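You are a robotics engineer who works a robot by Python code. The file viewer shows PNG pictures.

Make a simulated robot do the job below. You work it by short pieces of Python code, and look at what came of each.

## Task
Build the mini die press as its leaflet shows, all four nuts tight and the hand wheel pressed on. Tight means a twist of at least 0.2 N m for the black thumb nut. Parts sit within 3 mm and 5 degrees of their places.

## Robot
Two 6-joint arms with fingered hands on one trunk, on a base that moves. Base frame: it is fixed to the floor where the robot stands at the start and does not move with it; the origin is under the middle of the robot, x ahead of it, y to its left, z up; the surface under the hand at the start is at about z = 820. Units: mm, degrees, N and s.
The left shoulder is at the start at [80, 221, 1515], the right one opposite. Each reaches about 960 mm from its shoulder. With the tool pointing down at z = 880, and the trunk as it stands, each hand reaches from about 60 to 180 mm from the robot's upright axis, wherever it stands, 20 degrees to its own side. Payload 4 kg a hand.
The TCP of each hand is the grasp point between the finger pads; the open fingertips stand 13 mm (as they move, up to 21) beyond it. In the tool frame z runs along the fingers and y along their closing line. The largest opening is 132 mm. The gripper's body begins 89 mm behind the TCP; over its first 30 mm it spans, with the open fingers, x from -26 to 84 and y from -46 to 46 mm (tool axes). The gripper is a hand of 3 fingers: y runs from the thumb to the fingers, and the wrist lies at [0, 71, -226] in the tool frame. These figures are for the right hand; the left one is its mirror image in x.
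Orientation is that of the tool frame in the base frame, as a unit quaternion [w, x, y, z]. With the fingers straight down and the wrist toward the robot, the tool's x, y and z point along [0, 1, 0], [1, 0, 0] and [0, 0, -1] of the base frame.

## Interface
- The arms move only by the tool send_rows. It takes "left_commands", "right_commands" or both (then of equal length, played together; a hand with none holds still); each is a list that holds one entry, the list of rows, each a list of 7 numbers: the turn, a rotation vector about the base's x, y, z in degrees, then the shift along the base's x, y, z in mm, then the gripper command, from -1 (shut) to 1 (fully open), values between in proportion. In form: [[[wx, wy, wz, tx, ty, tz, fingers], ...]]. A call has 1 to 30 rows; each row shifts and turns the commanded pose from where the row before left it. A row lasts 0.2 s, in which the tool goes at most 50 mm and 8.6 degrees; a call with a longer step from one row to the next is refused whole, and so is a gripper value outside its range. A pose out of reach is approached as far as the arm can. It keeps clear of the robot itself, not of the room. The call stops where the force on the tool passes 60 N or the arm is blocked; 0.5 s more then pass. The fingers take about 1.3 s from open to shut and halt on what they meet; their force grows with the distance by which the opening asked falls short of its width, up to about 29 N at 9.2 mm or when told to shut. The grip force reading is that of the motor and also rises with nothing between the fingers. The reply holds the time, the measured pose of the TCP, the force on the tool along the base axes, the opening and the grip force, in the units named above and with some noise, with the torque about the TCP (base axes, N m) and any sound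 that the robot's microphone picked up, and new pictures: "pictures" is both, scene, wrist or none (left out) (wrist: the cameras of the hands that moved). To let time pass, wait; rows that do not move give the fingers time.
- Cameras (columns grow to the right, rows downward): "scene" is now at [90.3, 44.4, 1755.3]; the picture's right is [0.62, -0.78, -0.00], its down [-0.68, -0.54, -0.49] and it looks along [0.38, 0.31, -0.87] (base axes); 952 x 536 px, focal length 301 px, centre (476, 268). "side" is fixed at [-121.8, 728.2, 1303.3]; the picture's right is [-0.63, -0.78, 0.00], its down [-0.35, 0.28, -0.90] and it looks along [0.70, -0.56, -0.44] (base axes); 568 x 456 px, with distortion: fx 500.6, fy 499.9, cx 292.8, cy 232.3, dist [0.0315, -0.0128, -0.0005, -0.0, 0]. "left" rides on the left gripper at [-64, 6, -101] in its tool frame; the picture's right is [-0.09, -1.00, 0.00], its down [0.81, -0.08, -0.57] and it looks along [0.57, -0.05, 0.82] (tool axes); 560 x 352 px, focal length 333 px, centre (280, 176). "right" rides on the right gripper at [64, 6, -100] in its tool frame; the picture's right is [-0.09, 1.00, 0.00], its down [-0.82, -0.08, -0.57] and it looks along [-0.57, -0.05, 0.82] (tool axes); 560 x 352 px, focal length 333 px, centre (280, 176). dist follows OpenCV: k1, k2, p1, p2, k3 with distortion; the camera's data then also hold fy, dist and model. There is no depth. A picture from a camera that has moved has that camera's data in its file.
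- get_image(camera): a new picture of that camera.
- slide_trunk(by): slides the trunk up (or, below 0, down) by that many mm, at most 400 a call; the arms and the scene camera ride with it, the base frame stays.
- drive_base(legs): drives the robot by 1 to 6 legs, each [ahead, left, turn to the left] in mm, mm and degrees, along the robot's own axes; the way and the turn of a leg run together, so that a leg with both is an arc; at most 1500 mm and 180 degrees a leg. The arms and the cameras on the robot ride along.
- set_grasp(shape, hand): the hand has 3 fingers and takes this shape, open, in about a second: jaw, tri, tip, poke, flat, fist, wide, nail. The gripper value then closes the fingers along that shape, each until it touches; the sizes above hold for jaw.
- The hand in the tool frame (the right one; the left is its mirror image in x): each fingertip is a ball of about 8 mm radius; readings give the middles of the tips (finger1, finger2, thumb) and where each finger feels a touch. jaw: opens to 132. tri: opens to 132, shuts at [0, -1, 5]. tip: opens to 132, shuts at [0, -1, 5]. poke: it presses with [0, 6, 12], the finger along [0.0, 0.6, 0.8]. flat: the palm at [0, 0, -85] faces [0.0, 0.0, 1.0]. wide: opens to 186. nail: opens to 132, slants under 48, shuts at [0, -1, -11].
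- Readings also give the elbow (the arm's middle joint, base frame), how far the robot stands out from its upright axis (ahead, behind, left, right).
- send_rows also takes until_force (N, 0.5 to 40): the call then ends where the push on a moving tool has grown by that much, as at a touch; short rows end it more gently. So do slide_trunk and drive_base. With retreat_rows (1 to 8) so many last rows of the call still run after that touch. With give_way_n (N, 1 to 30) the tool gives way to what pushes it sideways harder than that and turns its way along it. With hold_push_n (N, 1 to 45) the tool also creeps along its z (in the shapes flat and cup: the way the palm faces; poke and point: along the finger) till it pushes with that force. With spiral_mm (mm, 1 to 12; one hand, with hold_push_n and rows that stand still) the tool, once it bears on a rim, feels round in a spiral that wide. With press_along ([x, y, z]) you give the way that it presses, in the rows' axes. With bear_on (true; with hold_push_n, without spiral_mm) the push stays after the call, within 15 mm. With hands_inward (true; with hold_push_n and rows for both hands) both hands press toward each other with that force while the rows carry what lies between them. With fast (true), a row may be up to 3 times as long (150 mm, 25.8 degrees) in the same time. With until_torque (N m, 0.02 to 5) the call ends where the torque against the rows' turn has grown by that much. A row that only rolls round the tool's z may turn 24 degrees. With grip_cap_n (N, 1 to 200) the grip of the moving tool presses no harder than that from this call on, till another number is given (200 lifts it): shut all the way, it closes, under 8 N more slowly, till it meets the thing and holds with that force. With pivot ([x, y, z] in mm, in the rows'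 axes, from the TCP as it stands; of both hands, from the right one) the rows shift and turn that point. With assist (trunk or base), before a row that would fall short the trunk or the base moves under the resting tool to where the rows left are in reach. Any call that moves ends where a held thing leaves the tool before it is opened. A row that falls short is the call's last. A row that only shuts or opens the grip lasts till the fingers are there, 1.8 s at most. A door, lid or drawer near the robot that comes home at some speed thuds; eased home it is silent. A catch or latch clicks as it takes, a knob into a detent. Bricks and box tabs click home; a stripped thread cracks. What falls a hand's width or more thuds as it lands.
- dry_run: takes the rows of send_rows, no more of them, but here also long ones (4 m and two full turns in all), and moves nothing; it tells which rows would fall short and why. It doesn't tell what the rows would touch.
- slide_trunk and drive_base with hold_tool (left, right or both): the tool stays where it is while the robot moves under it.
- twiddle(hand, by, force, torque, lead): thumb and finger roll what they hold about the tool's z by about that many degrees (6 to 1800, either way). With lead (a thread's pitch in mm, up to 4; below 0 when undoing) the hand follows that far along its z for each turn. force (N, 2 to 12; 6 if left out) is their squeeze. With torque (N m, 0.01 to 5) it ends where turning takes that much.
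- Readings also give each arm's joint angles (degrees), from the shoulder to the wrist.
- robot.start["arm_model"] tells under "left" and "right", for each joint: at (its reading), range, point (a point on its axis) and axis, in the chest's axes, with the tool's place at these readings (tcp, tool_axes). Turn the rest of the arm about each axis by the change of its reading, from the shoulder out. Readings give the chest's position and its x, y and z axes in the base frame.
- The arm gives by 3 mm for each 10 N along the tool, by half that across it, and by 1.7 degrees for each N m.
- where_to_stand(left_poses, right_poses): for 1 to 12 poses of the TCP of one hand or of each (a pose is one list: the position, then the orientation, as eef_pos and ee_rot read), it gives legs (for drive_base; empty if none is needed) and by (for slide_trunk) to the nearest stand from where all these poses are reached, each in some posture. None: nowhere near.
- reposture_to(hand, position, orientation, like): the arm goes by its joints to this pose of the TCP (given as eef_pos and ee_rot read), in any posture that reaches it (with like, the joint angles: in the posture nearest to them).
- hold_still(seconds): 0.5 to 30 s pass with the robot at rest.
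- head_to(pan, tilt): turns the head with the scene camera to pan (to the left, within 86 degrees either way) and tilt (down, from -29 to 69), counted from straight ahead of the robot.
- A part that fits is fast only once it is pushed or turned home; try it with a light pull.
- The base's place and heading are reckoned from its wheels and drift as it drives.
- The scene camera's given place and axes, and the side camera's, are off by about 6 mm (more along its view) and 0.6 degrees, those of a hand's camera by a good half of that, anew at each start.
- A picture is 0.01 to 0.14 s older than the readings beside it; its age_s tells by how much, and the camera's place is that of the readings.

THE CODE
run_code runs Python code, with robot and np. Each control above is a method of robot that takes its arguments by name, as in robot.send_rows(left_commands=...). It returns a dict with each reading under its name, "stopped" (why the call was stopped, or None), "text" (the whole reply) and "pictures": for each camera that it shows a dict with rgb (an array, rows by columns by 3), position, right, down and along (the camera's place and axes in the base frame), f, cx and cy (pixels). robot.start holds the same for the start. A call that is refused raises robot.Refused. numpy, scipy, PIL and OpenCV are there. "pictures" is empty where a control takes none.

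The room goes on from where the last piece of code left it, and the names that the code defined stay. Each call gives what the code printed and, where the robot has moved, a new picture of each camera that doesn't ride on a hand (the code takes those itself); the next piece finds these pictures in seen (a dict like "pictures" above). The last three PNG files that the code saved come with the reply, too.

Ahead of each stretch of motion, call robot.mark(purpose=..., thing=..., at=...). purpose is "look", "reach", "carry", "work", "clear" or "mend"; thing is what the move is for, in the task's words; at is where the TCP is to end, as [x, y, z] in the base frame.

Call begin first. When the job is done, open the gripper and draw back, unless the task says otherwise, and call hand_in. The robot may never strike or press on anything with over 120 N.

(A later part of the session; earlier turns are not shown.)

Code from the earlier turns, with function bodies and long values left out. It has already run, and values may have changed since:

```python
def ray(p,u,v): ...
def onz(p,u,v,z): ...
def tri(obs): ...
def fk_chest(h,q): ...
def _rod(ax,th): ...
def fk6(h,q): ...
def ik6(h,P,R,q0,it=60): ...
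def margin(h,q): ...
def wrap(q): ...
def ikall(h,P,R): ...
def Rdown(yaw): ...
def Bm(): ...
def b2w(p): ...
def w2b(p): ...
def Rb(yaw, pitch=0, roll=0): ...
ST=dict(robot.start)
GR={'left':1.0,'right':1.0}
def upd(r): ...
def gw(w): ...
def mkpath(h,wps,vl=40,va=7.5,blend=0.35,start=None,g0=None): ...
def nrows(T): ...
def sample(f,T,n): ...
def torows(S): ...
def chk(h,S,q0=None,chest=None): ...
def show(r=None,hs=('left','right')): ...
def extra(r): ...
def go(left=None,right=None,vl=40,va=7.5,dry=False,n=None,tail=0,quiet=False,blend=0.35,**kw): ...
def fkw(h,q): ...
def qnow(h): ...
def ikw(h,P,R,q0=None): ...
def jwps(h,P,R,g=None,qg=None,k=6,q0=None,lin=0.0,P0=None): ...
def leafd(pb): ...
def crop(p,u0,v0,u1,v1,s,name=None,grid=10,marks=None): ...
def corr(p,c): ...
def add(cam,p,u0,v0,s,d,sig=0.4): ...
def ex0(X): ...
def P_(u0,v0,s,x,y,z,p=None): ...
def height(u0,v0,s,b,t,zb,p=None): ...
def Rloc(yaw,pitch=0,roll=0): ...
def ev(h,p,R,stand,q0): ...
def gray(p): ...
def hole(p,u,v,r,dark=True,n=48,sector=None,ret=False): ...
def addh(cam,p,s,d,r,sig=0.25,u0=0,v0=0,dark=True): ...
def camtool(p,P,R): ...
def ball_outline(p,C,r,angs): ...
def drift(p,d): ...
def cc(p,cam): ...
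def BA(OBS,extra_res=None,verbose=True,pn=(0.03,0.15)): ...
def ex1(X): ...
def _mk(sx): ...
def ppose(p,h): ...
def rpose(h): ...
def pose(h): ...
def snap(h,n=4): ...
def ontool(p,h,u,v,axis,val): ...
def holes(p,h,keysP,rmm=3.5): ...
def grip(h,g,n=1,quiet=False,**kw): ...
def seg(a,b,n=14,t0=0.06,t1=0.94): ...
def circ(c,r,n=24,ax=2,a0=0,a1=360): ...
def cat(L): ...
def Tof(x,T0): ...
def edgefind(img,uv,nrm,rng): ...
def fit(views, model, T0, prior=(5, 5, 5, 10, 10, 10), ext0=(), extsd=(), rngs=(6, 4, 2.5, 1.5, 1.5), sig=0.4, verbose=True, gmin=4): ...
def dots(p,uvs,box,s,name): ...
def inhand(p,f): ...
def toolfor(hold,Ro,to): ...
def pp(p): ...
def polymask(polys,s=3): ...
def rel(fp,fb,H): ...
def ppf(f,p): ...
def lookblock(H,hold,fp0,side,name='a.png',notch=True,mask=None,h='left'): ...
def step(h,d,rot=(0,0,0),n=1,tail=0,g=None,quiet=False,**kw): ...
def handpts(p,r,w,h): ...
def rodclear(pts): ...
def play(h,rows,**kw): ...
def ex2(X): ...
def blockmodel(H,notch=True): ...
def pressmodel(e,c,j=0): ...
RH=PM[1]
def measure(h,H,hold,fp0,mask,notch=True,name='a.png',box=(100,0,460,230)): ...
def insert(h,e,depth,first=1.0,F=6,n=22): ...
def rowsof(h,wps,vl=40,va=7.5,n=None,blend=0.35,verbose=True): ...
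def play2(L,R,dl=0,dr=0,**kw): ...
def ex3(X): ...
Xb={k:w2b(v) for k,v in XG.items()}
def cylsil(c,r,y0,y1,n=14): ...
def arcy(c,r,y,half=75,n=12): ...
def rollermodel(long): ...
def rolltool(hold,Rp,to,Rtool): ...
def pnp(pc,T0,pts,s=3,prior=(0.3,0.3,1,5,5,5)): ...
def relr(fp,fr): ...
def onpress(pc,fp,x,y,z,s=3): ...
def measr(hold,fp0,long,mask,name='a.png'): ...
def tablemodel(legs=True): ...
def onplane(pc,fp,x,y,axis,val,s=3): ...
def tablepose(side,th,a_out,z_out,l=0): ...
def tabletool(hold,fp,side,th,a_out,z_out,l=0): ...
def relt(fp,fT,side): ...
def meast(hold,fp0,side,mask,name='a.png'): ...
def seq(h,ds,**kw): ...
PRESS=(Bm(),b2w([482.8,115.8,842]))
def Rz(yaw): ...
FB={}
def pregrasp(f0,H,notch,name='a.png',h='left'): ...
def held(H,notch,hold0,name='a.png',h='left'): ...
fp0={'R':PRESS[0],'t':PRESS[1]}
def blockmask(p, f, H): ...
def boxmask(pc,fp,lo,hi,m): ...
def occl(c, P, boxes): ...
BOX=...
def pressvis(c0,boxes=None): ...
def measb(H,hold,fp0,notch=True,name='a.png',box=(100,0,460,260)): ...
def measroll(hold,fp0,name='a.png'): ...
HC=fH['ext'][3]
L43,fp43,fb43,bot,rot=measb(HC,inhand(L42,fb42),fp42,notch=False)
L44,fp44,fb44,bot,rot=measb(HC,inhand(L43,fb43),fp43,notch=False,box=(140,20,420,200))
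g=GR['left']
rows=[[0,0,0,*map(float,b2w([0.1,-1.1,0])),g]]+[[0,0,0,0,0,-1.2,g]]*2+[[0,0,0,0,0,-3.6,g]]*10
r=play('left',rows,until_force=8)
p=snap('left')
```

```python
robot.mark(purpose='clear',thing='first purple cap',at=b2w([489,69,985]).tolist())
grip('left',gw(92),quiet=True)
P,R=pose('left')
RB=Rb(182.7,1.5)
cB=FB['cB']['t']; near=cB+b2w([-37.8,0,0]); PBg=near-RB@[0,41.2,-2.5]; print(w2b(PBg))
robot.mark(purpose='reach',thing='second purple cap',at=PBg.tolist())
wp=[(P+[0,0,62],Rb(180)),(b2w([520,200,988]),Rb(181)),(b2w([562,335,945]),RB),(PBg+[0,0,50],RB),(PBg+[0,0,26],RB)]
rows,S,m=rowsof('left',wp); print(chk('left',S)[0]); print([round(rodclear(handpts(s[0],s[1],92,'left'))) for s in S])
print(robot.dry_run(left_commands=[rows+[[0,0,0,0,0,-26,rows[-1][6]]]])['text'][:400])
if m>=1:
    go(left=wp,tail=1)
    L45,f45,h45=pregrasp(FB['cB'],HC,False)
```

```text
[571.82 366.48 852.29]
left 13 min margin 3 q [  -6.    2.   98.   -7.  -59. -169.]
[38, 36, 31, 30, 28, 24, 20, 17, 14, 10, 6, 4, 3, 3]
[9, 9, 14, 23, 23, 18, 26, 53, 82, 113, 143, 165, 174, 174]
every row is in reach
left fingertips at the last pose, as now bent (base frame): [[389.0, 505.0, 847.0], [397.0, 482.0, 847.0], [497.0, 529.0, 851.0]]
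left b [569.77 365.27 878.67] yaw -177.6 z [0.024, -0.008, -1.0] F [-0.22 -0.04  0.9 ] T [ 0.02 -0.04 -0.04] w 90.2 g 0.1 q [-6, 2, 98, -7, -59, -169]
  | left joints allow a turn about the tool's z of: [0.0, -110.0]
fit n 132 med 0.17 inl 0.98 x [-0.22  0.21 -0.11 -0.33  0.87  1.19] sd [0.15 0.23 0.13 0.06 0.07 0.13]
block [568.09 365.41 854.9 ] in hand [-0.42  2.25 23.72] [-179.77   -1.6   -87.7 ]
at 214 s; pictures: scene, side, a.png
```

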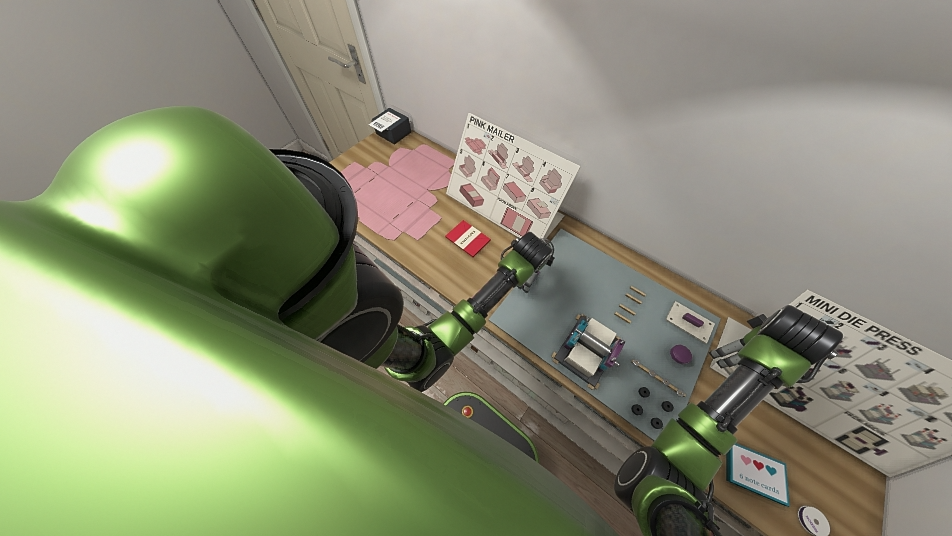

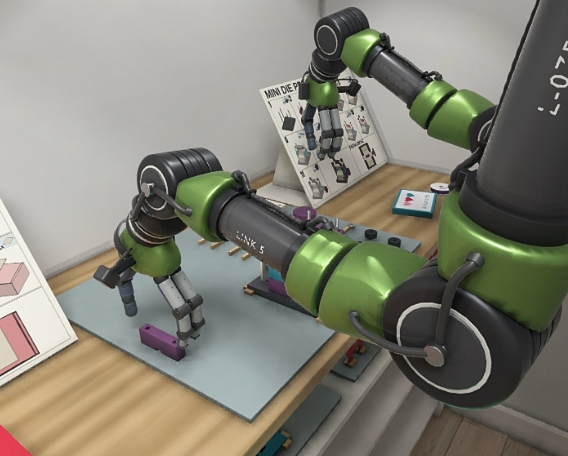

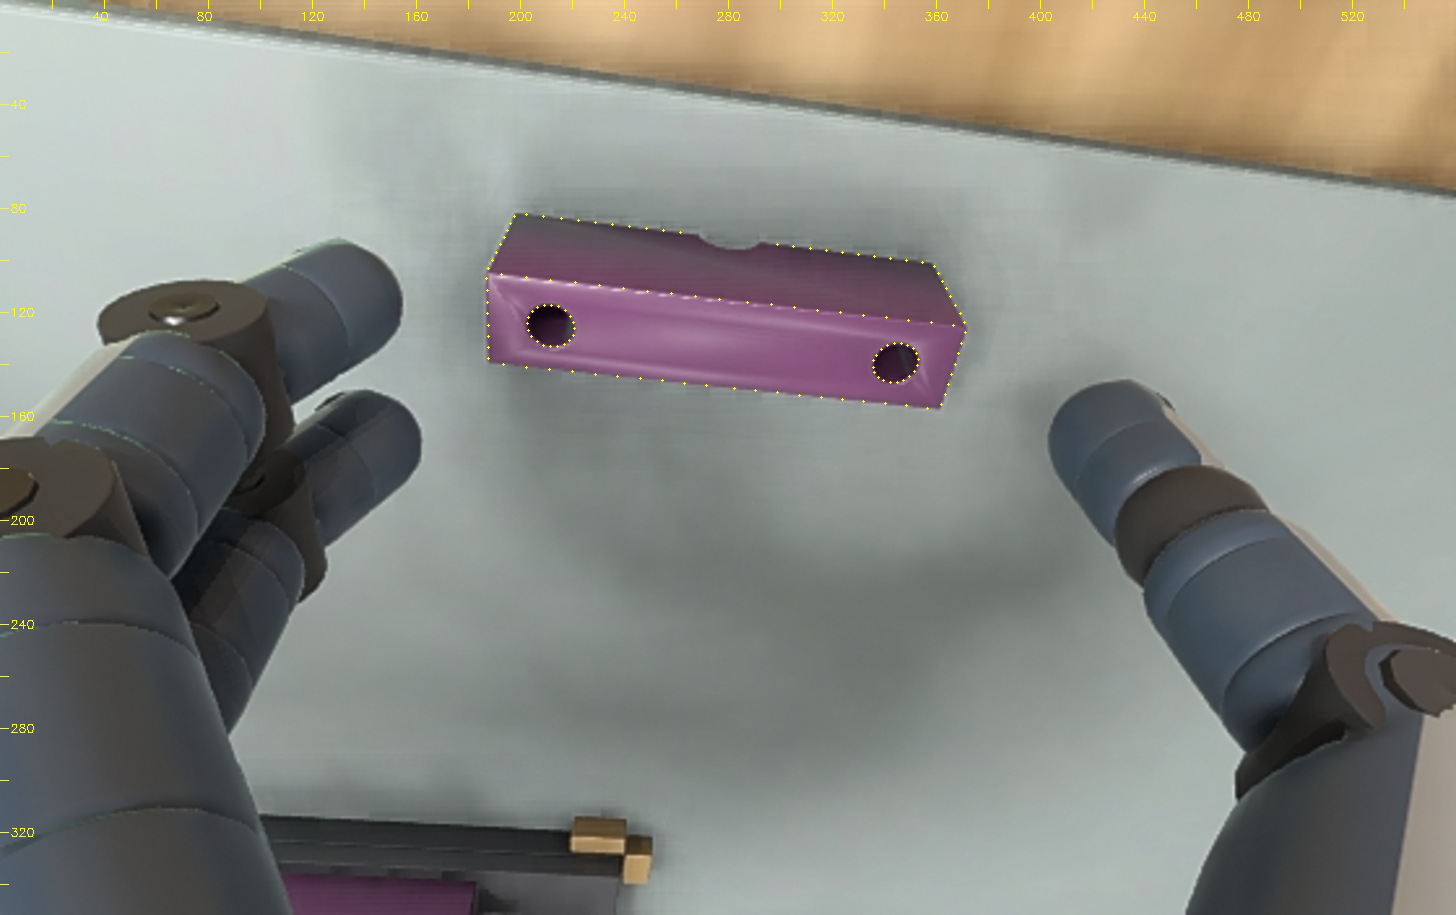

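```python
near=ppf(f45,[-37.8,0,0]); d=w2b(near-L45['R']@[0,41.2,-2.6]-L45['P']); print(d)
seq('left',[(d[0]*0.6,d[1]*0.5,-9),(d[0]*0.4,d[1]*0.3,-8),(0,0,-6),(0,0,d[2]+23)])
grip('left',-1,grip_cap_n=18)
L46,f46,h46=held(HC,False,(h45[0],np.array([1,4.5,-2.5])))
if abs(h46[1][0])<3 and ST['left_gripper_width']>55:
    Pt,Rt=toolfor(h46,PRESS[0],pp([0,49,RH+HC+9]))
    robot.mark(purpose='carry',thing='second purple cap',at=toolfor(h46,PRESS[0],pp([0,49,59.7+HC]))[0].tolist())
    P,R=pose('left')
    wp=[(P+[0,0,30],R),(b2w([535,270,990]),Rt),(Pt+b2w([14,35,10]),Rt),(Pt,Rt)]
    rows,S,m=rowsof('left',wp,vl=36); print([w2b(s[0]).round().tolist() for s in S])
    go(left=wp,vl=36,tail=1)
    BOX[4]=((-38.5,-57.5,0.5),(38.5,-40.5,86.5))
    L47,fp47,fb47,bot,rot=measb(HC,h46,fp0,notch=False,box=(100,0,460,352))
```

```text
[  1.74   1.78 -25.24]
left b [572.2  365.57 853.49] yaw -177.6 z [0.027, -0.006, -1.0] F [ 0.8  -0.13  0.2 ] T [-0.01  0.01  0.03] w 90.2 g 0.1 q [-6, 2, 94, -7, -55, -169]
  | left joints allow a turn about the tool's z of: [0.0, -120.0]
left b [572.31 365.54 853.29] yaw -177.6 z [0.027, -0.006, -1.0] F [0.9  0.57 0.  ] T [-0.04  0.03  0.01] w 63.1 g 18.8 q [-6, 2, 94, -7, -55, -169]
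  | left_touch: [[-9.6, 42.3, 7.1], [6.1, 42.2, 2.3], [0.3, -33.3, 3.0]]
  | left joints allow a turn about the tool's z of: [0.0, -120.0]
[[-11.4, 41.8, 5.3], [13.0, 39.2, 4.6], [0.5, -39.2, 3.1]]
fit n 124 med 0.17 inl 0.91 x [ 0.65 -0.63 -0.59 -1.11  0.31 -1.41] sd [0.14 0.27 0.18 0.06 0.08 0.12]
block [566.68 364.68 854.26] in hand [ 0.63  5.63 -1.13] [-179.13   -0.98  -87.1 ]
left 11 min margin 3 q [ -37.    6.  112.  -25.  -85. -144.]
[[572.0, 366.0, 853.0], [572.0, 366.0, 867.0], [569.0, 356.0, 894.0], [561.0, 336.0, 916.0], [553.0, 316.0, 939.0], [545.0, 296.0, 961.0], [537.0, 275.0, 981.0], [526.0, 251.0, 991.0], [513.0, 223.0, 994.0], [500.0, 195.0, 994.0], [492.0, 174.0, 988.0], [488.0, 166.0, 986.0]]
left b [489.07 166.59 985.81] yaw -177.0 z [0.016, -0.013, -1.0] F [-0.27  0.5   0.  ] T [-0.01 -0.01 -0.01] w 62.8 g 17.5 q [-38, 6, 112, -25, -84, -144]
  | left_touch: [[-9.2, 42.1, 7.8], [6.9, 40.8, 3.0], [0.4, -32.5, 2.3]]
  | left joints allow a turn about the tool's z of: [20.0, -50.0]
fit n 122 med 0.21 inl 0.89 x [-0.71 -0.13  0.11  0.22  0.1   0.07] sd [0.15 0.27 0.17 0.06 0.09 0.13]
fit n 122 med 0.33 inl 0.72 x [ 1.39 -0.   -0.15 -1.42  3.61  2.55] sd [0.09 0.13 0.07 0.2  0.11 0.15]
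press [481.38 119.41 844.55]
rel top [  2.19  49.83 141.21] bottom [  2.21  48.94 115.66] rot [-1.99 -0.05  0.32]
at 220 s; pictures: scene, side, a.png
```

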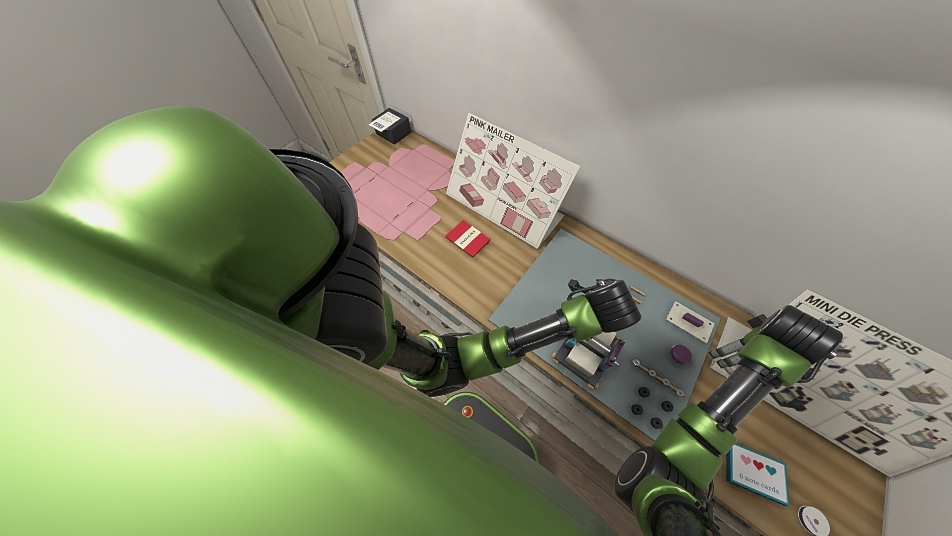

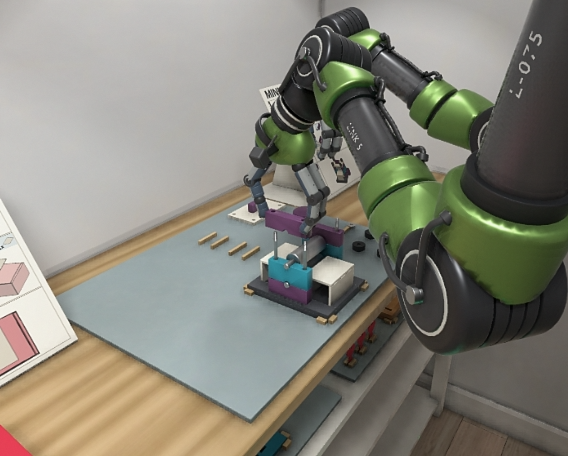

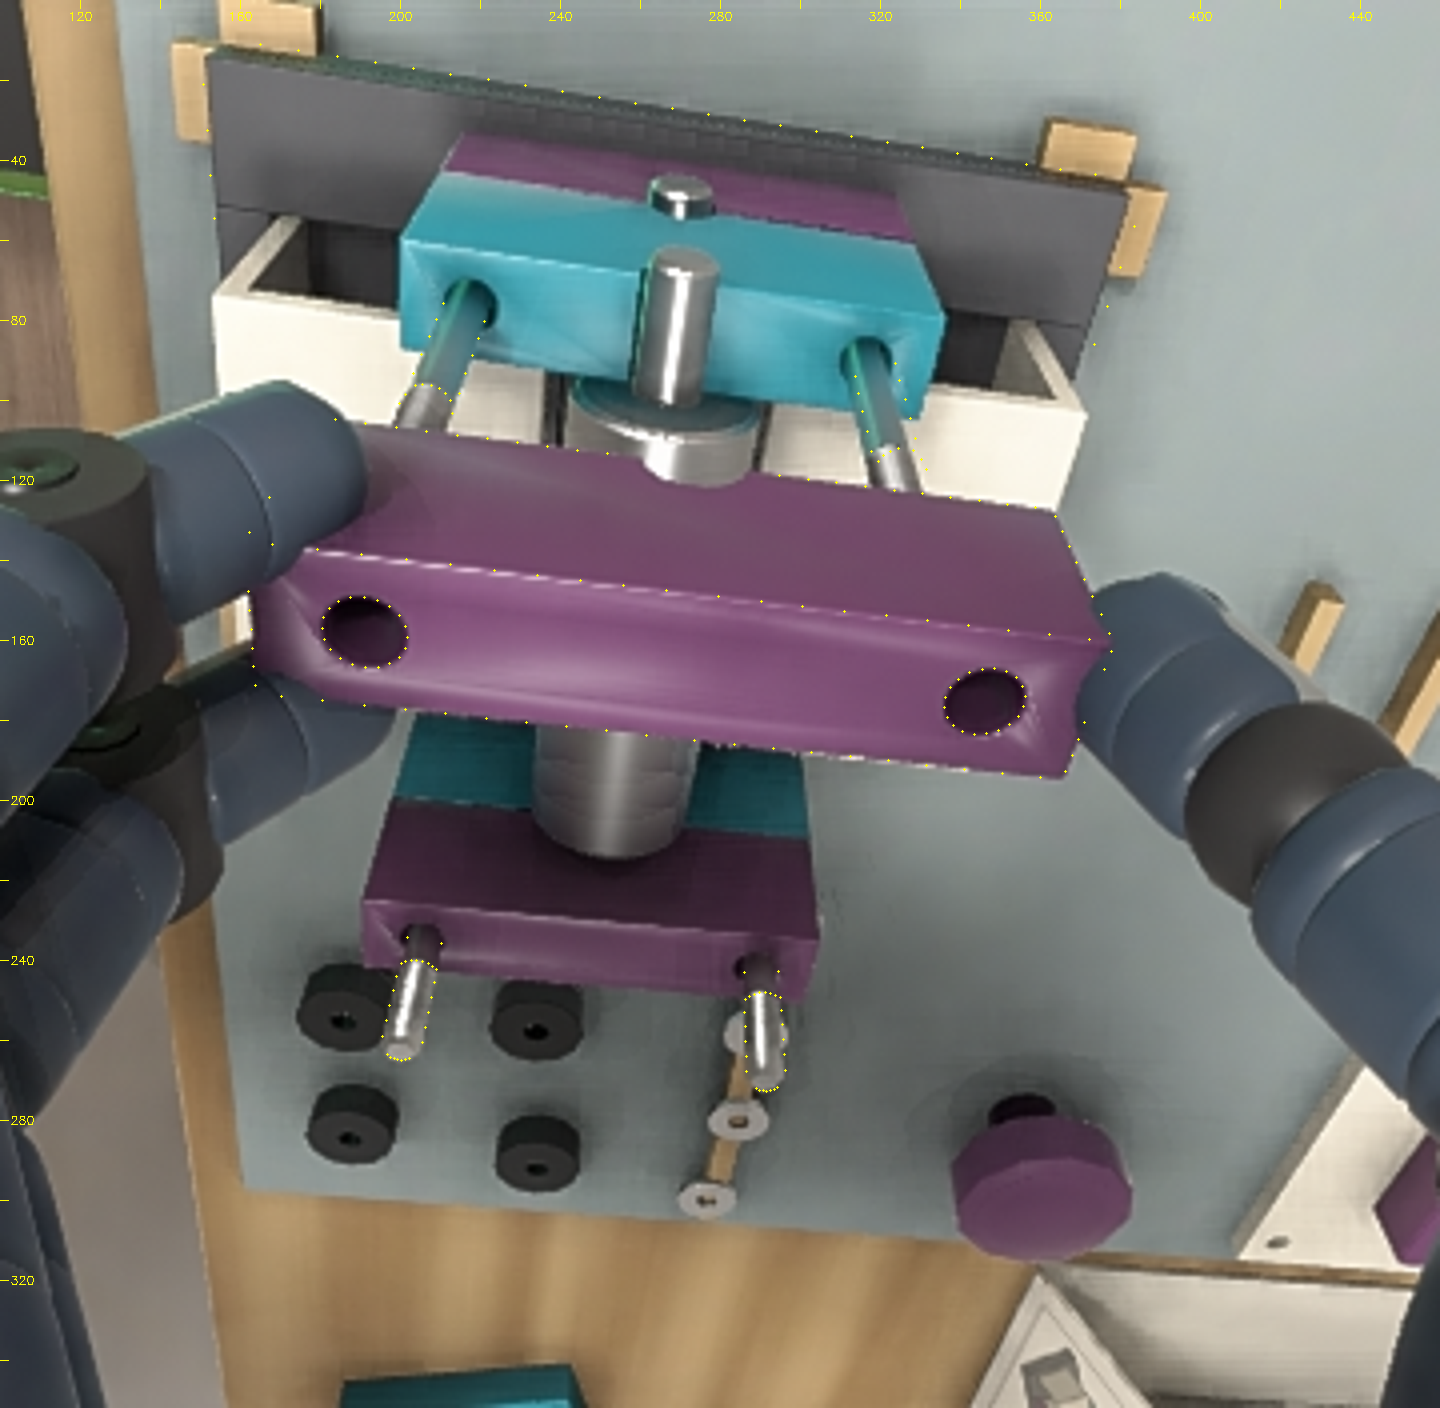

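```python
pressmodel.base=False
L47,fp47,fb47,bot,rot=measb(HC,inhand(L47,fb47),fp0,notch=False,box=(100,0,460,352))
```

```text
fit n 121 med 0.2 inl 0.88 x [-0.02  0.01 -0.    0.    0.01  0.01] sd [0.15 0.26 0.17 0.06 0.08 0.12]
fit n 95 med 0.24 inl 0.76 x [ 0.02 -0.01  0.11 -1.71  0.09  0.57] sd [0.13 0.14 0.06 0.23 0.28 0.17]
press [481.09 115.89 842.57]
rel top [  2.71  49.96 144.35] bottom [  2.73  49.67 118.78] rot [-0.64 -0.04  0.06]
at 220 s; pictures: a.png
```

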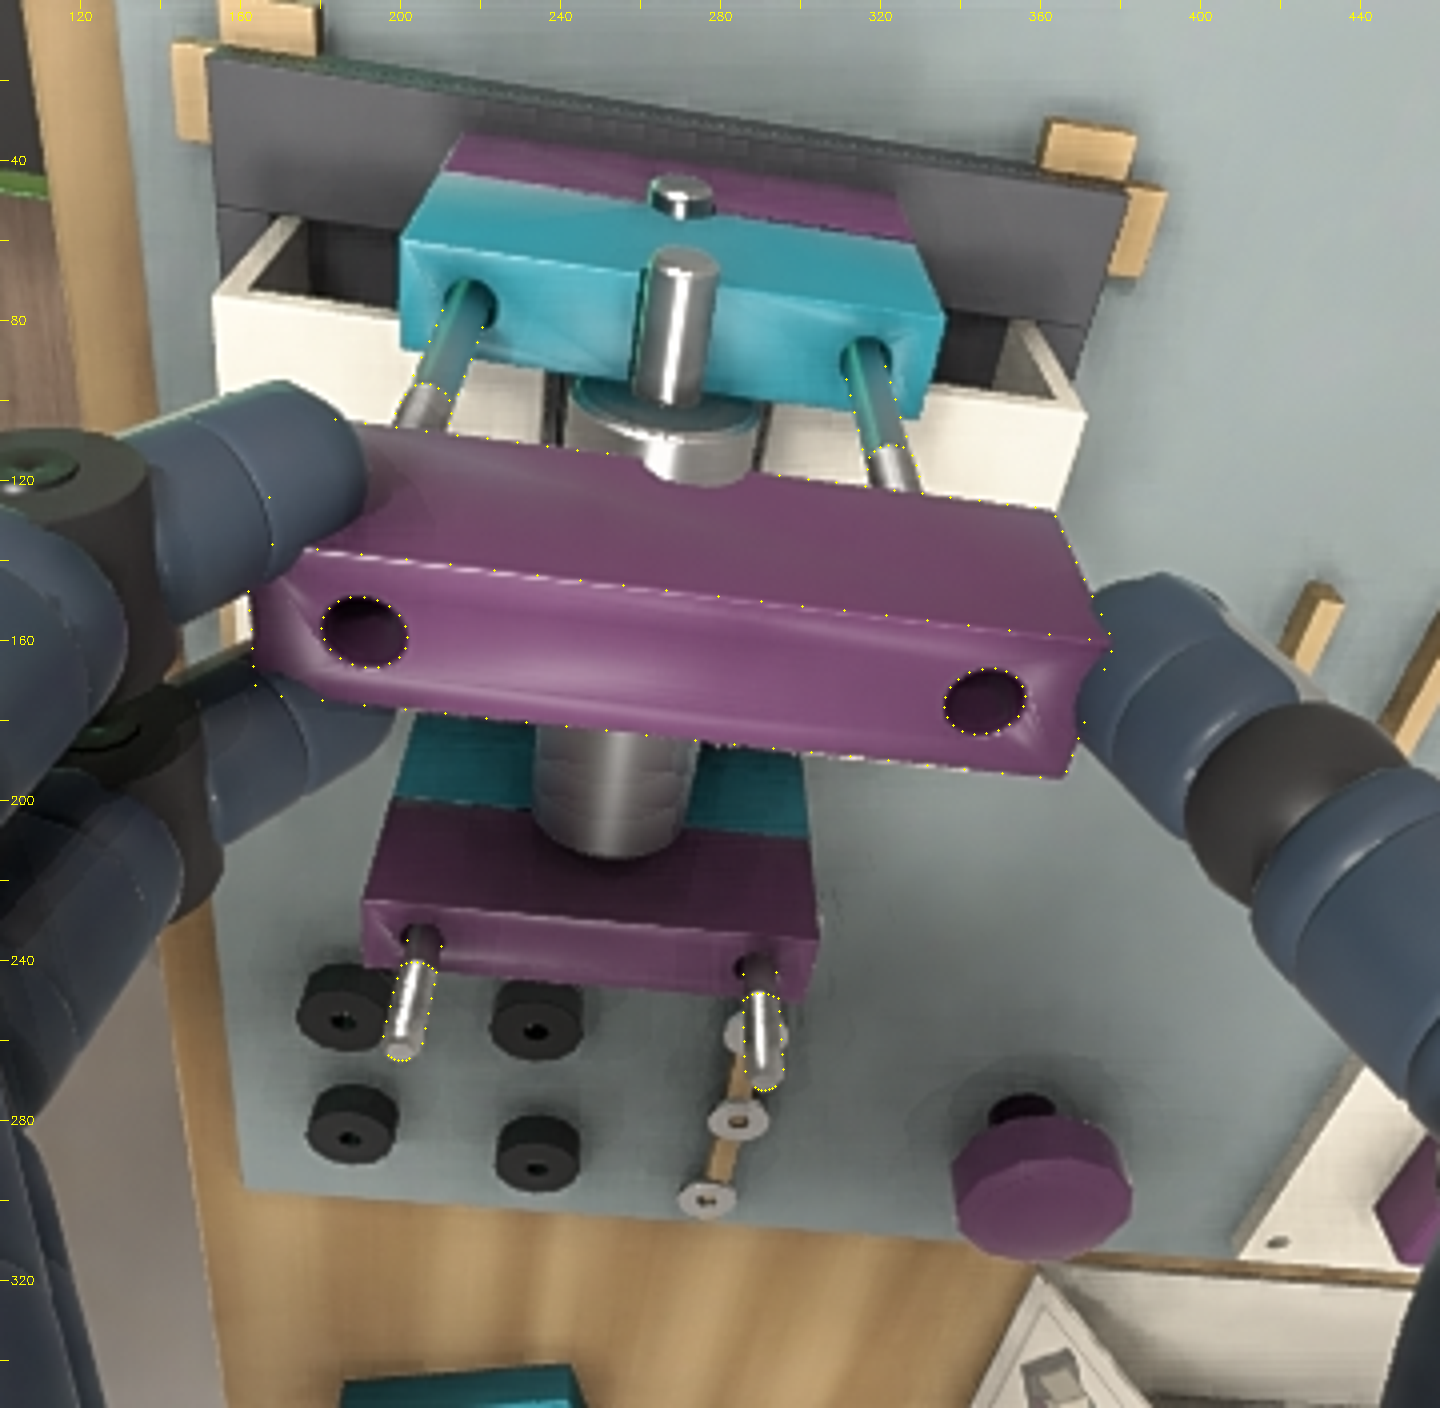

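```python
seq('left',[(-1.3,-0.3,-2),(-1.2,-0.3,-2),(0,0,-1.3),(0,0,0)])
L48,fp48,fb48,bot,rot=measb(HC,inhand(L47,fb47),fp47,notch=False,box=(100,0,460,352))
e=np.array([0,49])-bot[:2]; print(e)
if np.abs(e).max()<1.5:
    r=insert('left',e,bot[2]-59.7+3.5,first=0.5,F=9,n=13)
    p=snap('left'); crop(p,0,0,560,352,2.6,'a.png')
```

```text
left b [486.77 166.58 982.01] yaw -177.1 z [0.016, -0.013, -1.0] F [ 0.28  0.23 -0.5 ] T [-0.04  0.02  0.02] w 62.8 g 17.8 q [-38, 6, 112, -25, -84, -143]
  | left_touch: [[-9.3, 43.0, 7.2], [7.2, 40.8, 2.9], [0.0, -32.9, 2.3]]
  | left joints allow a turn about the tool's z of: [20.0, -50.0]
fit n 121 med 0.23 inl 0.88 x [ 0.08 -0.02 -0.01 -0.02 -0.03 -0.05] sd [0.16 0.27 0.17 0.06 0.08 0.12]
fit n 93 med 0.19 inl 0.83 x [-0.2   0.07 -0.07  0.8   1.06  0.36] sd [0.14 0.14 0.06 0.22 0.29 0.16]
press [481.88 116.96 842.93]
rel top [ -0.64  48.39 140.3 ] bottom [ -0.58  48.22 114.73] rot [-0.37 -0.13  0.01]
[0.58 0.78]
left b [486.67 167.03 926.03] yaw -177.1 z [0.012, -0.016, -1.0] F [1.13 0.3  8.3 ] T [0.03 0.29 0.01] w 63.0 g 18.3 q [-38, 3, 105, -26, -76, -140]
  | left_touch: [[-9.7, 41.6, 7.3], [7.0, 40.8, 2.5], [0.4, -32.9, 2.8]]
  | left joints allow a turn about the tool's z of: [20.0, -70.0]
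at 225 s; pictures: scene, side, a.png
```

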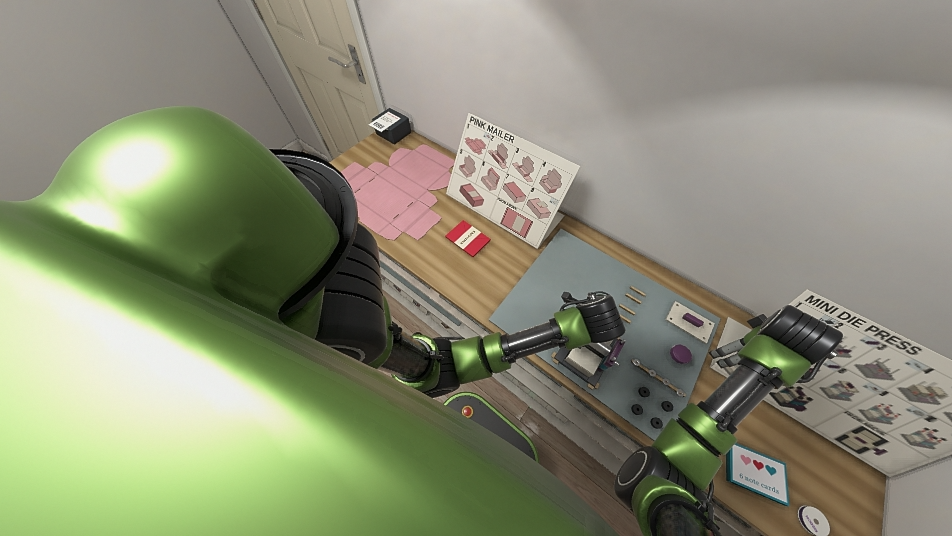

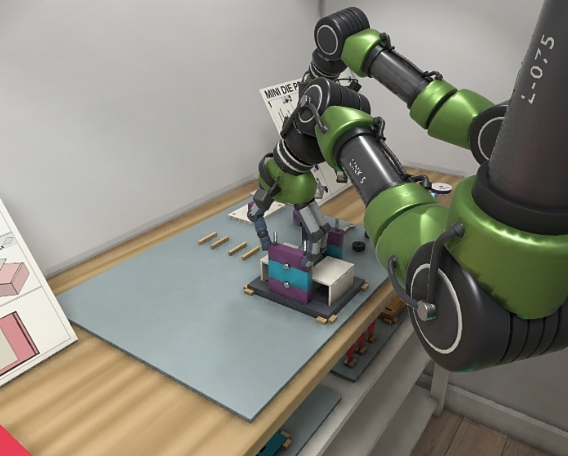

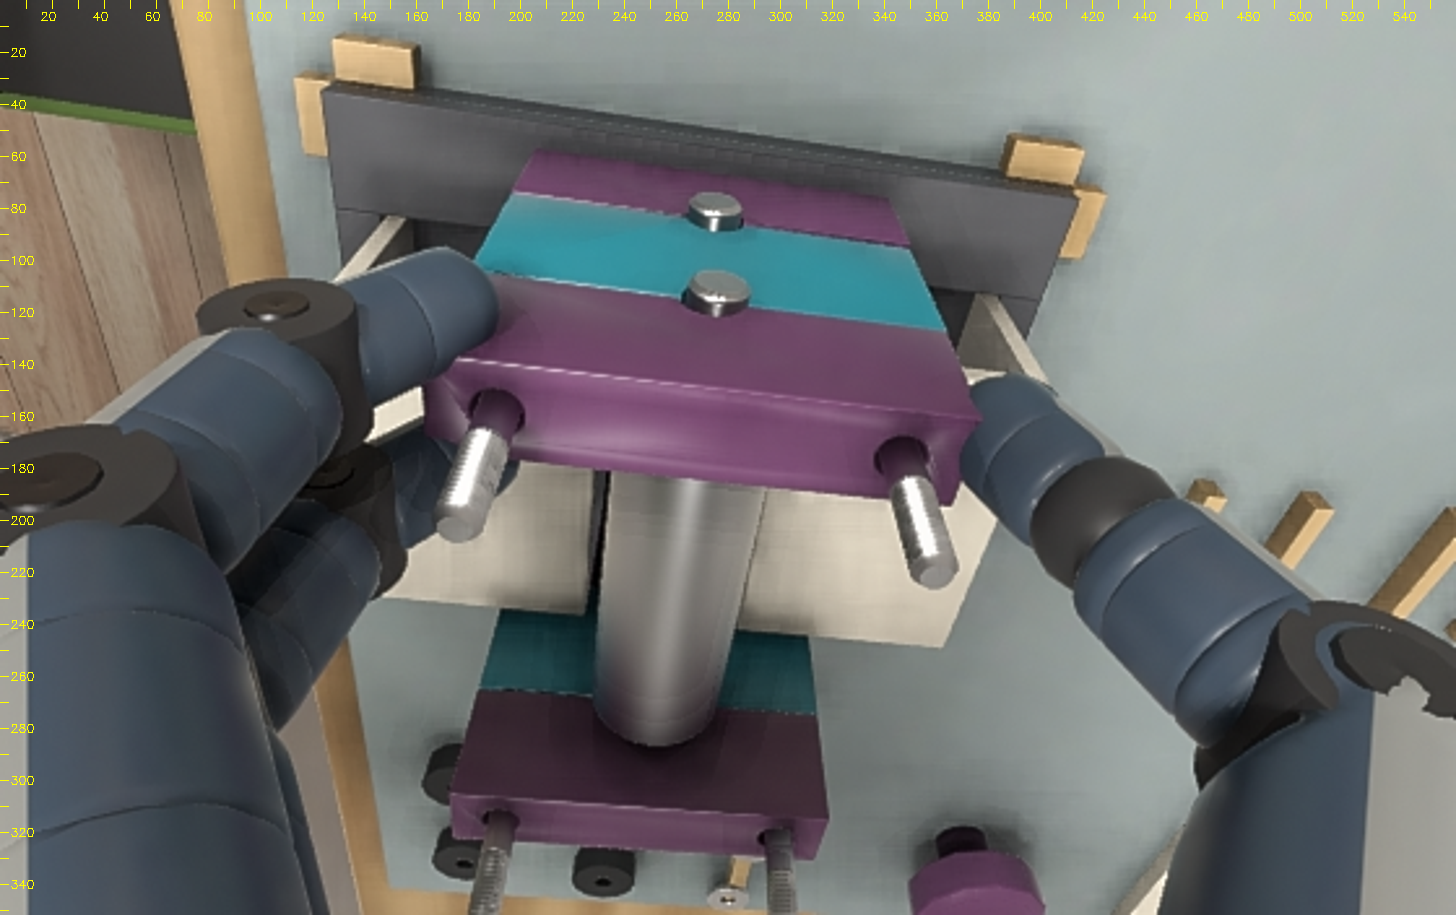

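```python
print({k:v for k,v in ST.items() if 'stand' in k or 'robot' in k or 'trunk' in k or 'chest' in k or 'head' in k})
print([ (k,w2b(v)) for k,v in (Xb.items() if isinstance(Xb,dict) else [])][:0])
print({k:np.round(v,1).tolist() for k,v in Xb.items()} if isinstance(Xb,dict) else type(Xb))
Sx=snap('scene'); Dx=snap('side')
crop(Sx,640,270,860,420,6,'a.png'); 
Rp_=snap('right'); crop(Rp_,0,0,560,352,2.6,'b.png')
```

```text
{'trunk travel left (down, up)': [-708.0, 132.0], 'robot x, y, heading': [-37.4, 187.1, 15.9], 'stands out': [662.0, 290.0, 320.0, 394.0], 'chest position': [-34.9, 188.0, 1455.2], 'chest axes': [[0.9623, 0.2718, -0.0017], [-0.2718, 0.9624, 0.0006], [0.0018, -0.0001, 1.0]], 'head pan, tilt': [38.7, 60.6]}
[]
{'T2bFR': [723.9, 182.7, 829.9], 'T2tBR': [774.7, 183.5, 874.2], 'T2tFR': [723.1, 183.2, 874.1], 'bpFR': [403.5, 52.9, 842.1], 'c1F': [529.8, 313.5, 853.9], 'c2B': [596.8, 364.8, 853.9], 'lAB': [482.8, 313.3, 854.2], 'lAF': [426.8, 313.2, 854.2], 'lBB': [482.2, 366.7, 854.2], 'mFR': [384.6, -163.7, 827.0], 'nBL': [473.0, -57.5, 842.4], 'nBR': [477.1, -119.3, 842.4], 'nFL': [421.2, -60.0, 842.4], 'nFR': [422.0, -111.7, 842.4], 'pB1': [500.9, 77.5, 842.1], 'pBL1': [500.6, 154.5, 842.1], 'pF0': [413.2, 77.9, 842.1], 'pF1': [465.8, 77.8, 842.1], 'pFL0': [413.0, 154.2, 842.1], 'pFL1': [465.2, 154.5, 842.1], 'r2endR': [732.8, 18.0, 841.6], 'rbBL': [511.2, 165.0, 842.2], 'rbBR': [511.2, 67.0, 842.1], 'rbFL': [455.1, 165.0, 842.2], 'rbFR': [455.3, 66.9, 842.2], 'rtBL': [511.2, 165.0, 951.7], 'rtBR': [511.2, 67.0, 951.7], 'rtFL': [455.2, 164.9, 951.6], 'rtFR': [455.3, 66.9, 951.7], 't1B': [475.1, 255.3, 862.2], 't1F': [419.1, 255.1, 862.2], 'tpBL': [777.9, -39.7, 836.5], 'tpBR': [778.1, -137.7, 836.5], 'tpFL': [721.9, -39.9, 836.5], 'tpFR': [722.5, -138.1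, 836.5], 'w1': [534.3, -9.5, 838.3], 'w2': [533.8, -55.7, 838.3], 'w3': [534.9, -94.3, 838.3], 'w4': [531.0, -134.7, 838.3], 'wh': [622.0, -91.8, 864.1], 'c1B': [585.8, 313.5, 853.9], 'lBF': [426.2, 366.6, 854.2], 'mFL': [383.9, 392.3, 825.3], 't2B': [595.0, 253.5, 862.2], 't2F': [539.1, 253.4, 862.2], 'lA2B': [461.8, 293.4, 854.2], 'lA2F': [405.9, 290.5, 854.2], 'bpBR': [563.2, 53.2, 842.1], 'pB0': [554.0, 77.7, 842.1]}
at 225 s; pictures: a.png, b.png
```

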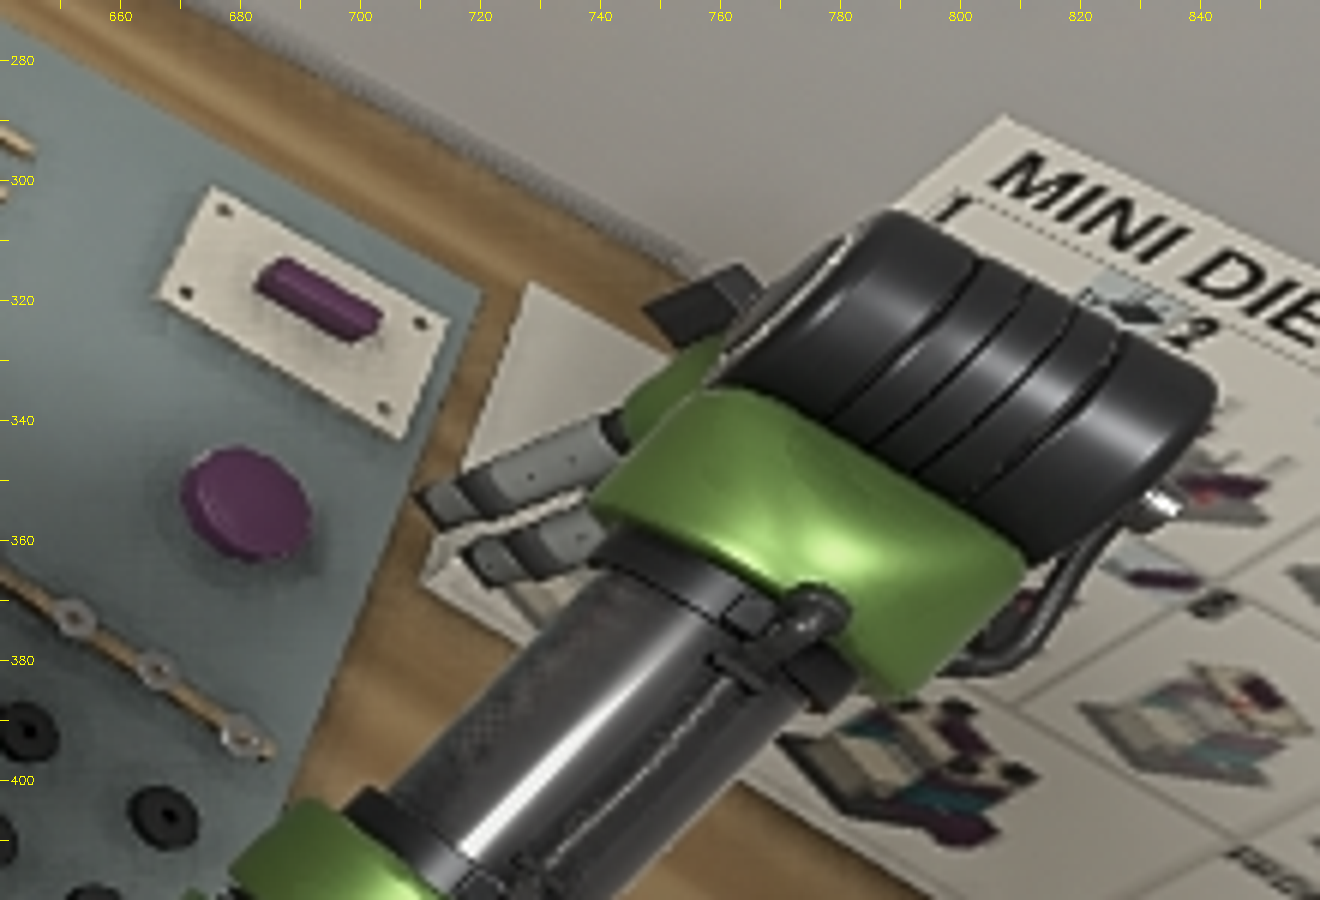

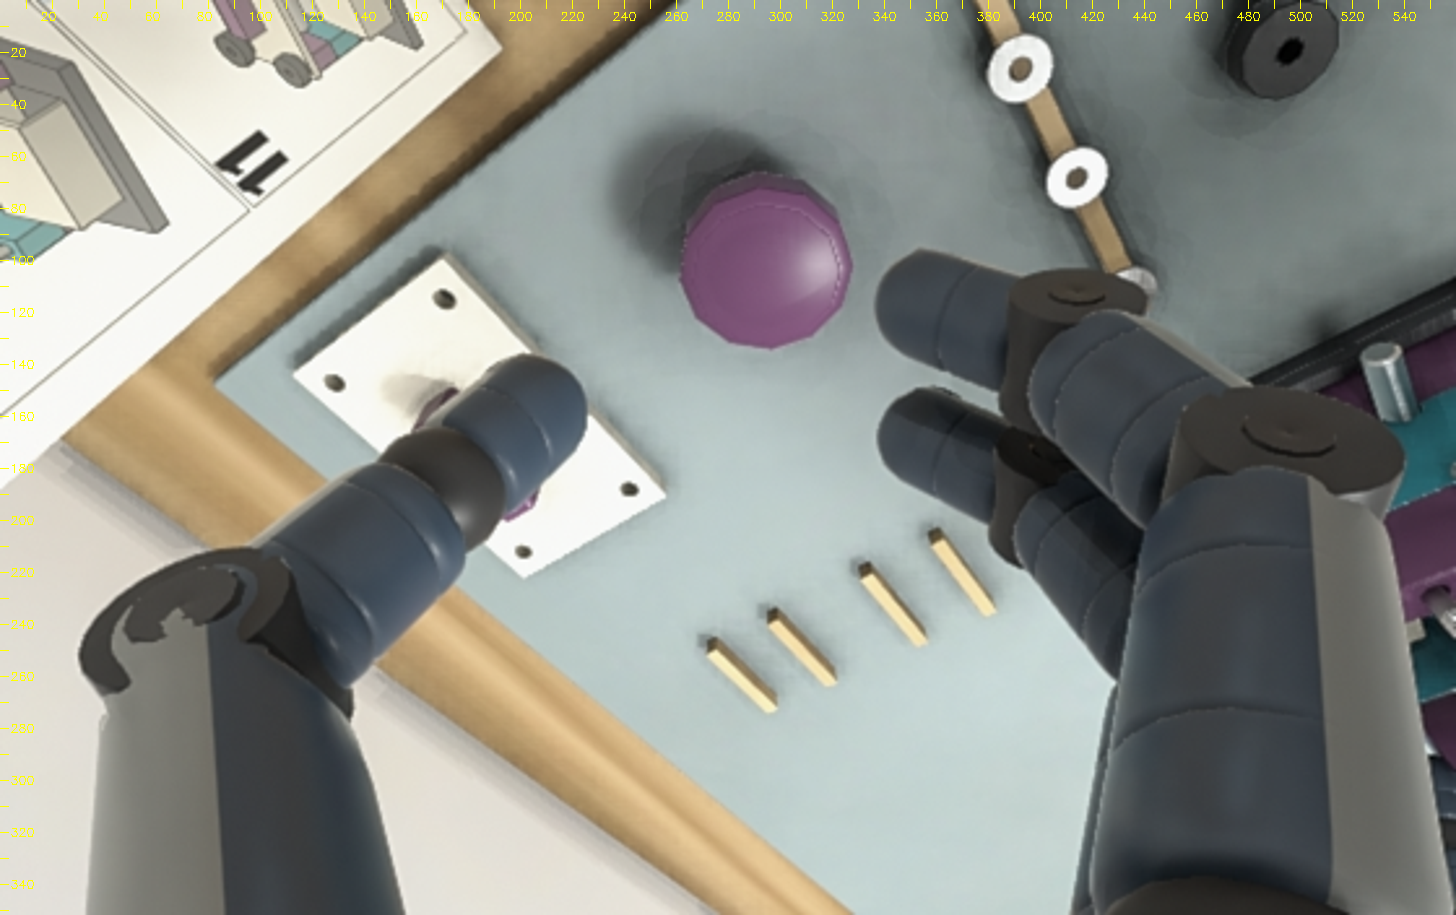

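```python
cs=cc(Sx,'scene'); cd=cc(Dx,'side'); cr=cc(Rp_,'right')
Pa,e=tri([(cs,710.2,366.7),(cr,193,18)]); print(w2b(Pa),e)
Pb,e=tri([(cs,807.2,289),(cd,259.8,89.7)]); print(w2b(Pb),e)
print(w2b(onz(cs,728,317,822)))
o,d=ray(cr,0,488/2.6); o=w2b(o); d=w2b(d); 
n_=np.cross(w2b(Pb-Pa),[0,1,0]); t_=((w2b(Pa)-o)@n_)/(d@n_); print(o+d*t_)
qR=np.array([-15,20,80,-12,-70,-160.]); qL=np.array([-15,5,100,-12,-70,-160.])
for stand in [(15,0,0,-60),(15,-20,0,-60),(15,-20,0,-100),(15,-40,0,-100),(15,-20,0,-140)]:
    print(stand)
    for nm,p_,R_ in [('plate',(750,-88,851),Rloc(180)),('plate r',(750,-88,851),Rloc(180,0,-4)),('plate up',(740,-88,960),Rloc(180)),('w4',(531,-135,845),Rloc(180)),('w4up',(520,-135,960),Rloc(180)),('nFR',(422,-112,840),Rloc(180)),('nFRup',(430,-100,970),Rloc(180)),('FL',(455,165,975),Rloc(180)),('FLlo',(455,165,940),Rloc(180)),('FR',(455,67,975),Rloc(180)),('BL',(511,165,940),Rloc(180))]:
        q,m=ev('right',p_,R_,stand,qR); print('  ',nm,q.round(),round(m))
    q,m=ev('left',(483,116,950),Rloc(180),stand,qL); print('   left brace',q.round(),round(m))
```

```text
[ 655.09 -182.93  826.43] [array([0.09, 0.65]), array([-0.57,  2.37])]
[ 804.31 -181.37 1085.34] [array([-0.09,  0.6 ]), array([-0.53, -0.34])]
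[ 846.09 -181.08  822.  ]
[ 739.93 -182.85  973.63]
(15, 0, 0, -60)
   plate [ -13.   40.   36.  -13.  -38. -159.] 13
   plate r [ -14.   42.   34.  -20.  -39. -156.] 16
   plate up [ -13.   34.   65.  -10.  -61. -165.] 7
   w4 [ -13.   -2.   97.  -10.  -56. -164.] 8
   w4up [ -14.   -1.  115.   -9.  -76. -167.] 5
   nFR [ -23.  -16.  110.  -18.  -57. -152.] 20
   nFRup [ -25.  -11.  128.  -16.  -79. -157.] 15
   FL [ -54.   17.   95.  -31.  -86. -132.] 29
   FLlo [ -54.   16.   90.  -31.  -82. -129.] 33
   FR [ -45.    7.  109.  -27.  -86. -140.] 29
   BL [ -49.   22.   82.  -30.  -77. -132.] 38
   left brace [ -19.   -6.  119.  -12.  -75. -162.] 10
(15, -20, 0, -60)
   plate [ -15.   42.   33.  -16.  -37. -156.] 16
   plate r [ -16.   44.   29.  -22.  -37. -152.] 20
   plate up [ -15.   35.   64.  -11.  -61. -163.] 9
   w4 [ -16.   -1.   96.  -12.  -57. -160.] 12
   w4up [ -17.    0.  114.  -11.  -76. -164.] 8
   nFR [ -27.  -15.  109.  -20.  -59. -148.] 24
   nFRup [ -28.  -10.  126.  -18.  -81. -154.] 18
   FL [ -55.   20.   91.  -32.  -86. -130.] 29
   FLlo [ -55.   19.   87.  -32.  -81. -127.] 34
   FR [ -47.    9.  107.  -28.  -86. -138.] 29
   BL [ -50.   24.   78.  -30.  -76. -130.] 39
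   left brace [ -15.   -7.  119.  -10.  -74. -165.] 7
(15, -20, 0, -100)
   plate [ -15.   38.   47.  -13.  -47. -160.] 12
   plate r [ -16.   39.   44.  -18.  -47. -157.] 15
   plate up [ -15.   36.   69.  -10.  -67. -164.] 8
   w4 [ -16.   -1.  102.  -12.  -63. -162.] 10
   w4up [ -17.    2.  119.  -11.  -83. -166.] 6
   nFR [ -27.  -15.  115.  -19.  -65. -150.] 22
   nFRup [ -28.   -7.  131.  -18.  -88. -157.] 15
   FL [ -55.   22.   95.  -32.  -91. -133.] 24
   FLlo [ -55.   20.   92.  -32.  -87. -130.] 28
   FR [ -47.   11.  111.  -28.  -92. -141.] 23
   BL [ -50.   25.   84.  -30.  -82. -133.] 33
   left brace [ -15.   -4.  124.  -10.  -81. -167.] 5
(15, -40, 0, -100)
   plate [ -17.   40.   44.  -15.  -46. -157.] 15
   plate r [ -18.   41.   41.  -20.  -47. -154.] 18
   plate up [ -17.   37.   68.  -12.  -66. -162.] 10
   w4 [ -19.    0.  101.  -14.  -64. -159.] 13
   w4up [ -20.    3.  118.  -13.  -83. -163.] 9
   nFR [ -31.  -14.  114.  -21.  -66. -147.] 25
   nFRup [ -32.   -6.  129.  -20.  -89. -154.] 18
   FL [ -56.   24.   91.  -32.  -91. -131.] 24
   FLlo [ -56.   22.   88.  -32.  -86. -129.] 29
   FR [ -49.   13.  108.  -29.  -92. -140.] 23
   BL [ -51.   28.   80.  -30.  -81. -131.] 34
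   left brace [ -12.   -5.  125.   -8.  -81. -170.] 2
(15, -20, 0, -140)
   plate [ -15.   37.   56.  -12.  -54. -162.] 10
   plate r [ -16.   38.   54.  -16.  -55. -160.] 12
   plate up [ -15.   37.   74.  -10.  -72. -165.] 7
   w4 [ -16.    0.  108.  -11.  -70. -163.] 9
   w4up [ -17.    5.  123.  -11.  -89. -167.] 5
   nFR [ -27.  -14.  121.  -18.  -71. -153.] 19
   nFRup [ -28.   -4.  135.  -18.  -95. -159.] 12
   FL [ -55.   24.   99.  -32.  -96. -136.] 19
   FLlo [ -55.   22.   96.  -32.  -92. -134.] 23
   FR [ -47.   14.  114.  -28.  -98. -144.] 17
   BL [ -50.   27.   88.  -29.  -87. -136.] 28
   left brace [ -15.   -1.  129.  -10.  -88. -168.] 4
at 225 s; pictures: none, as the robot has not moved
```

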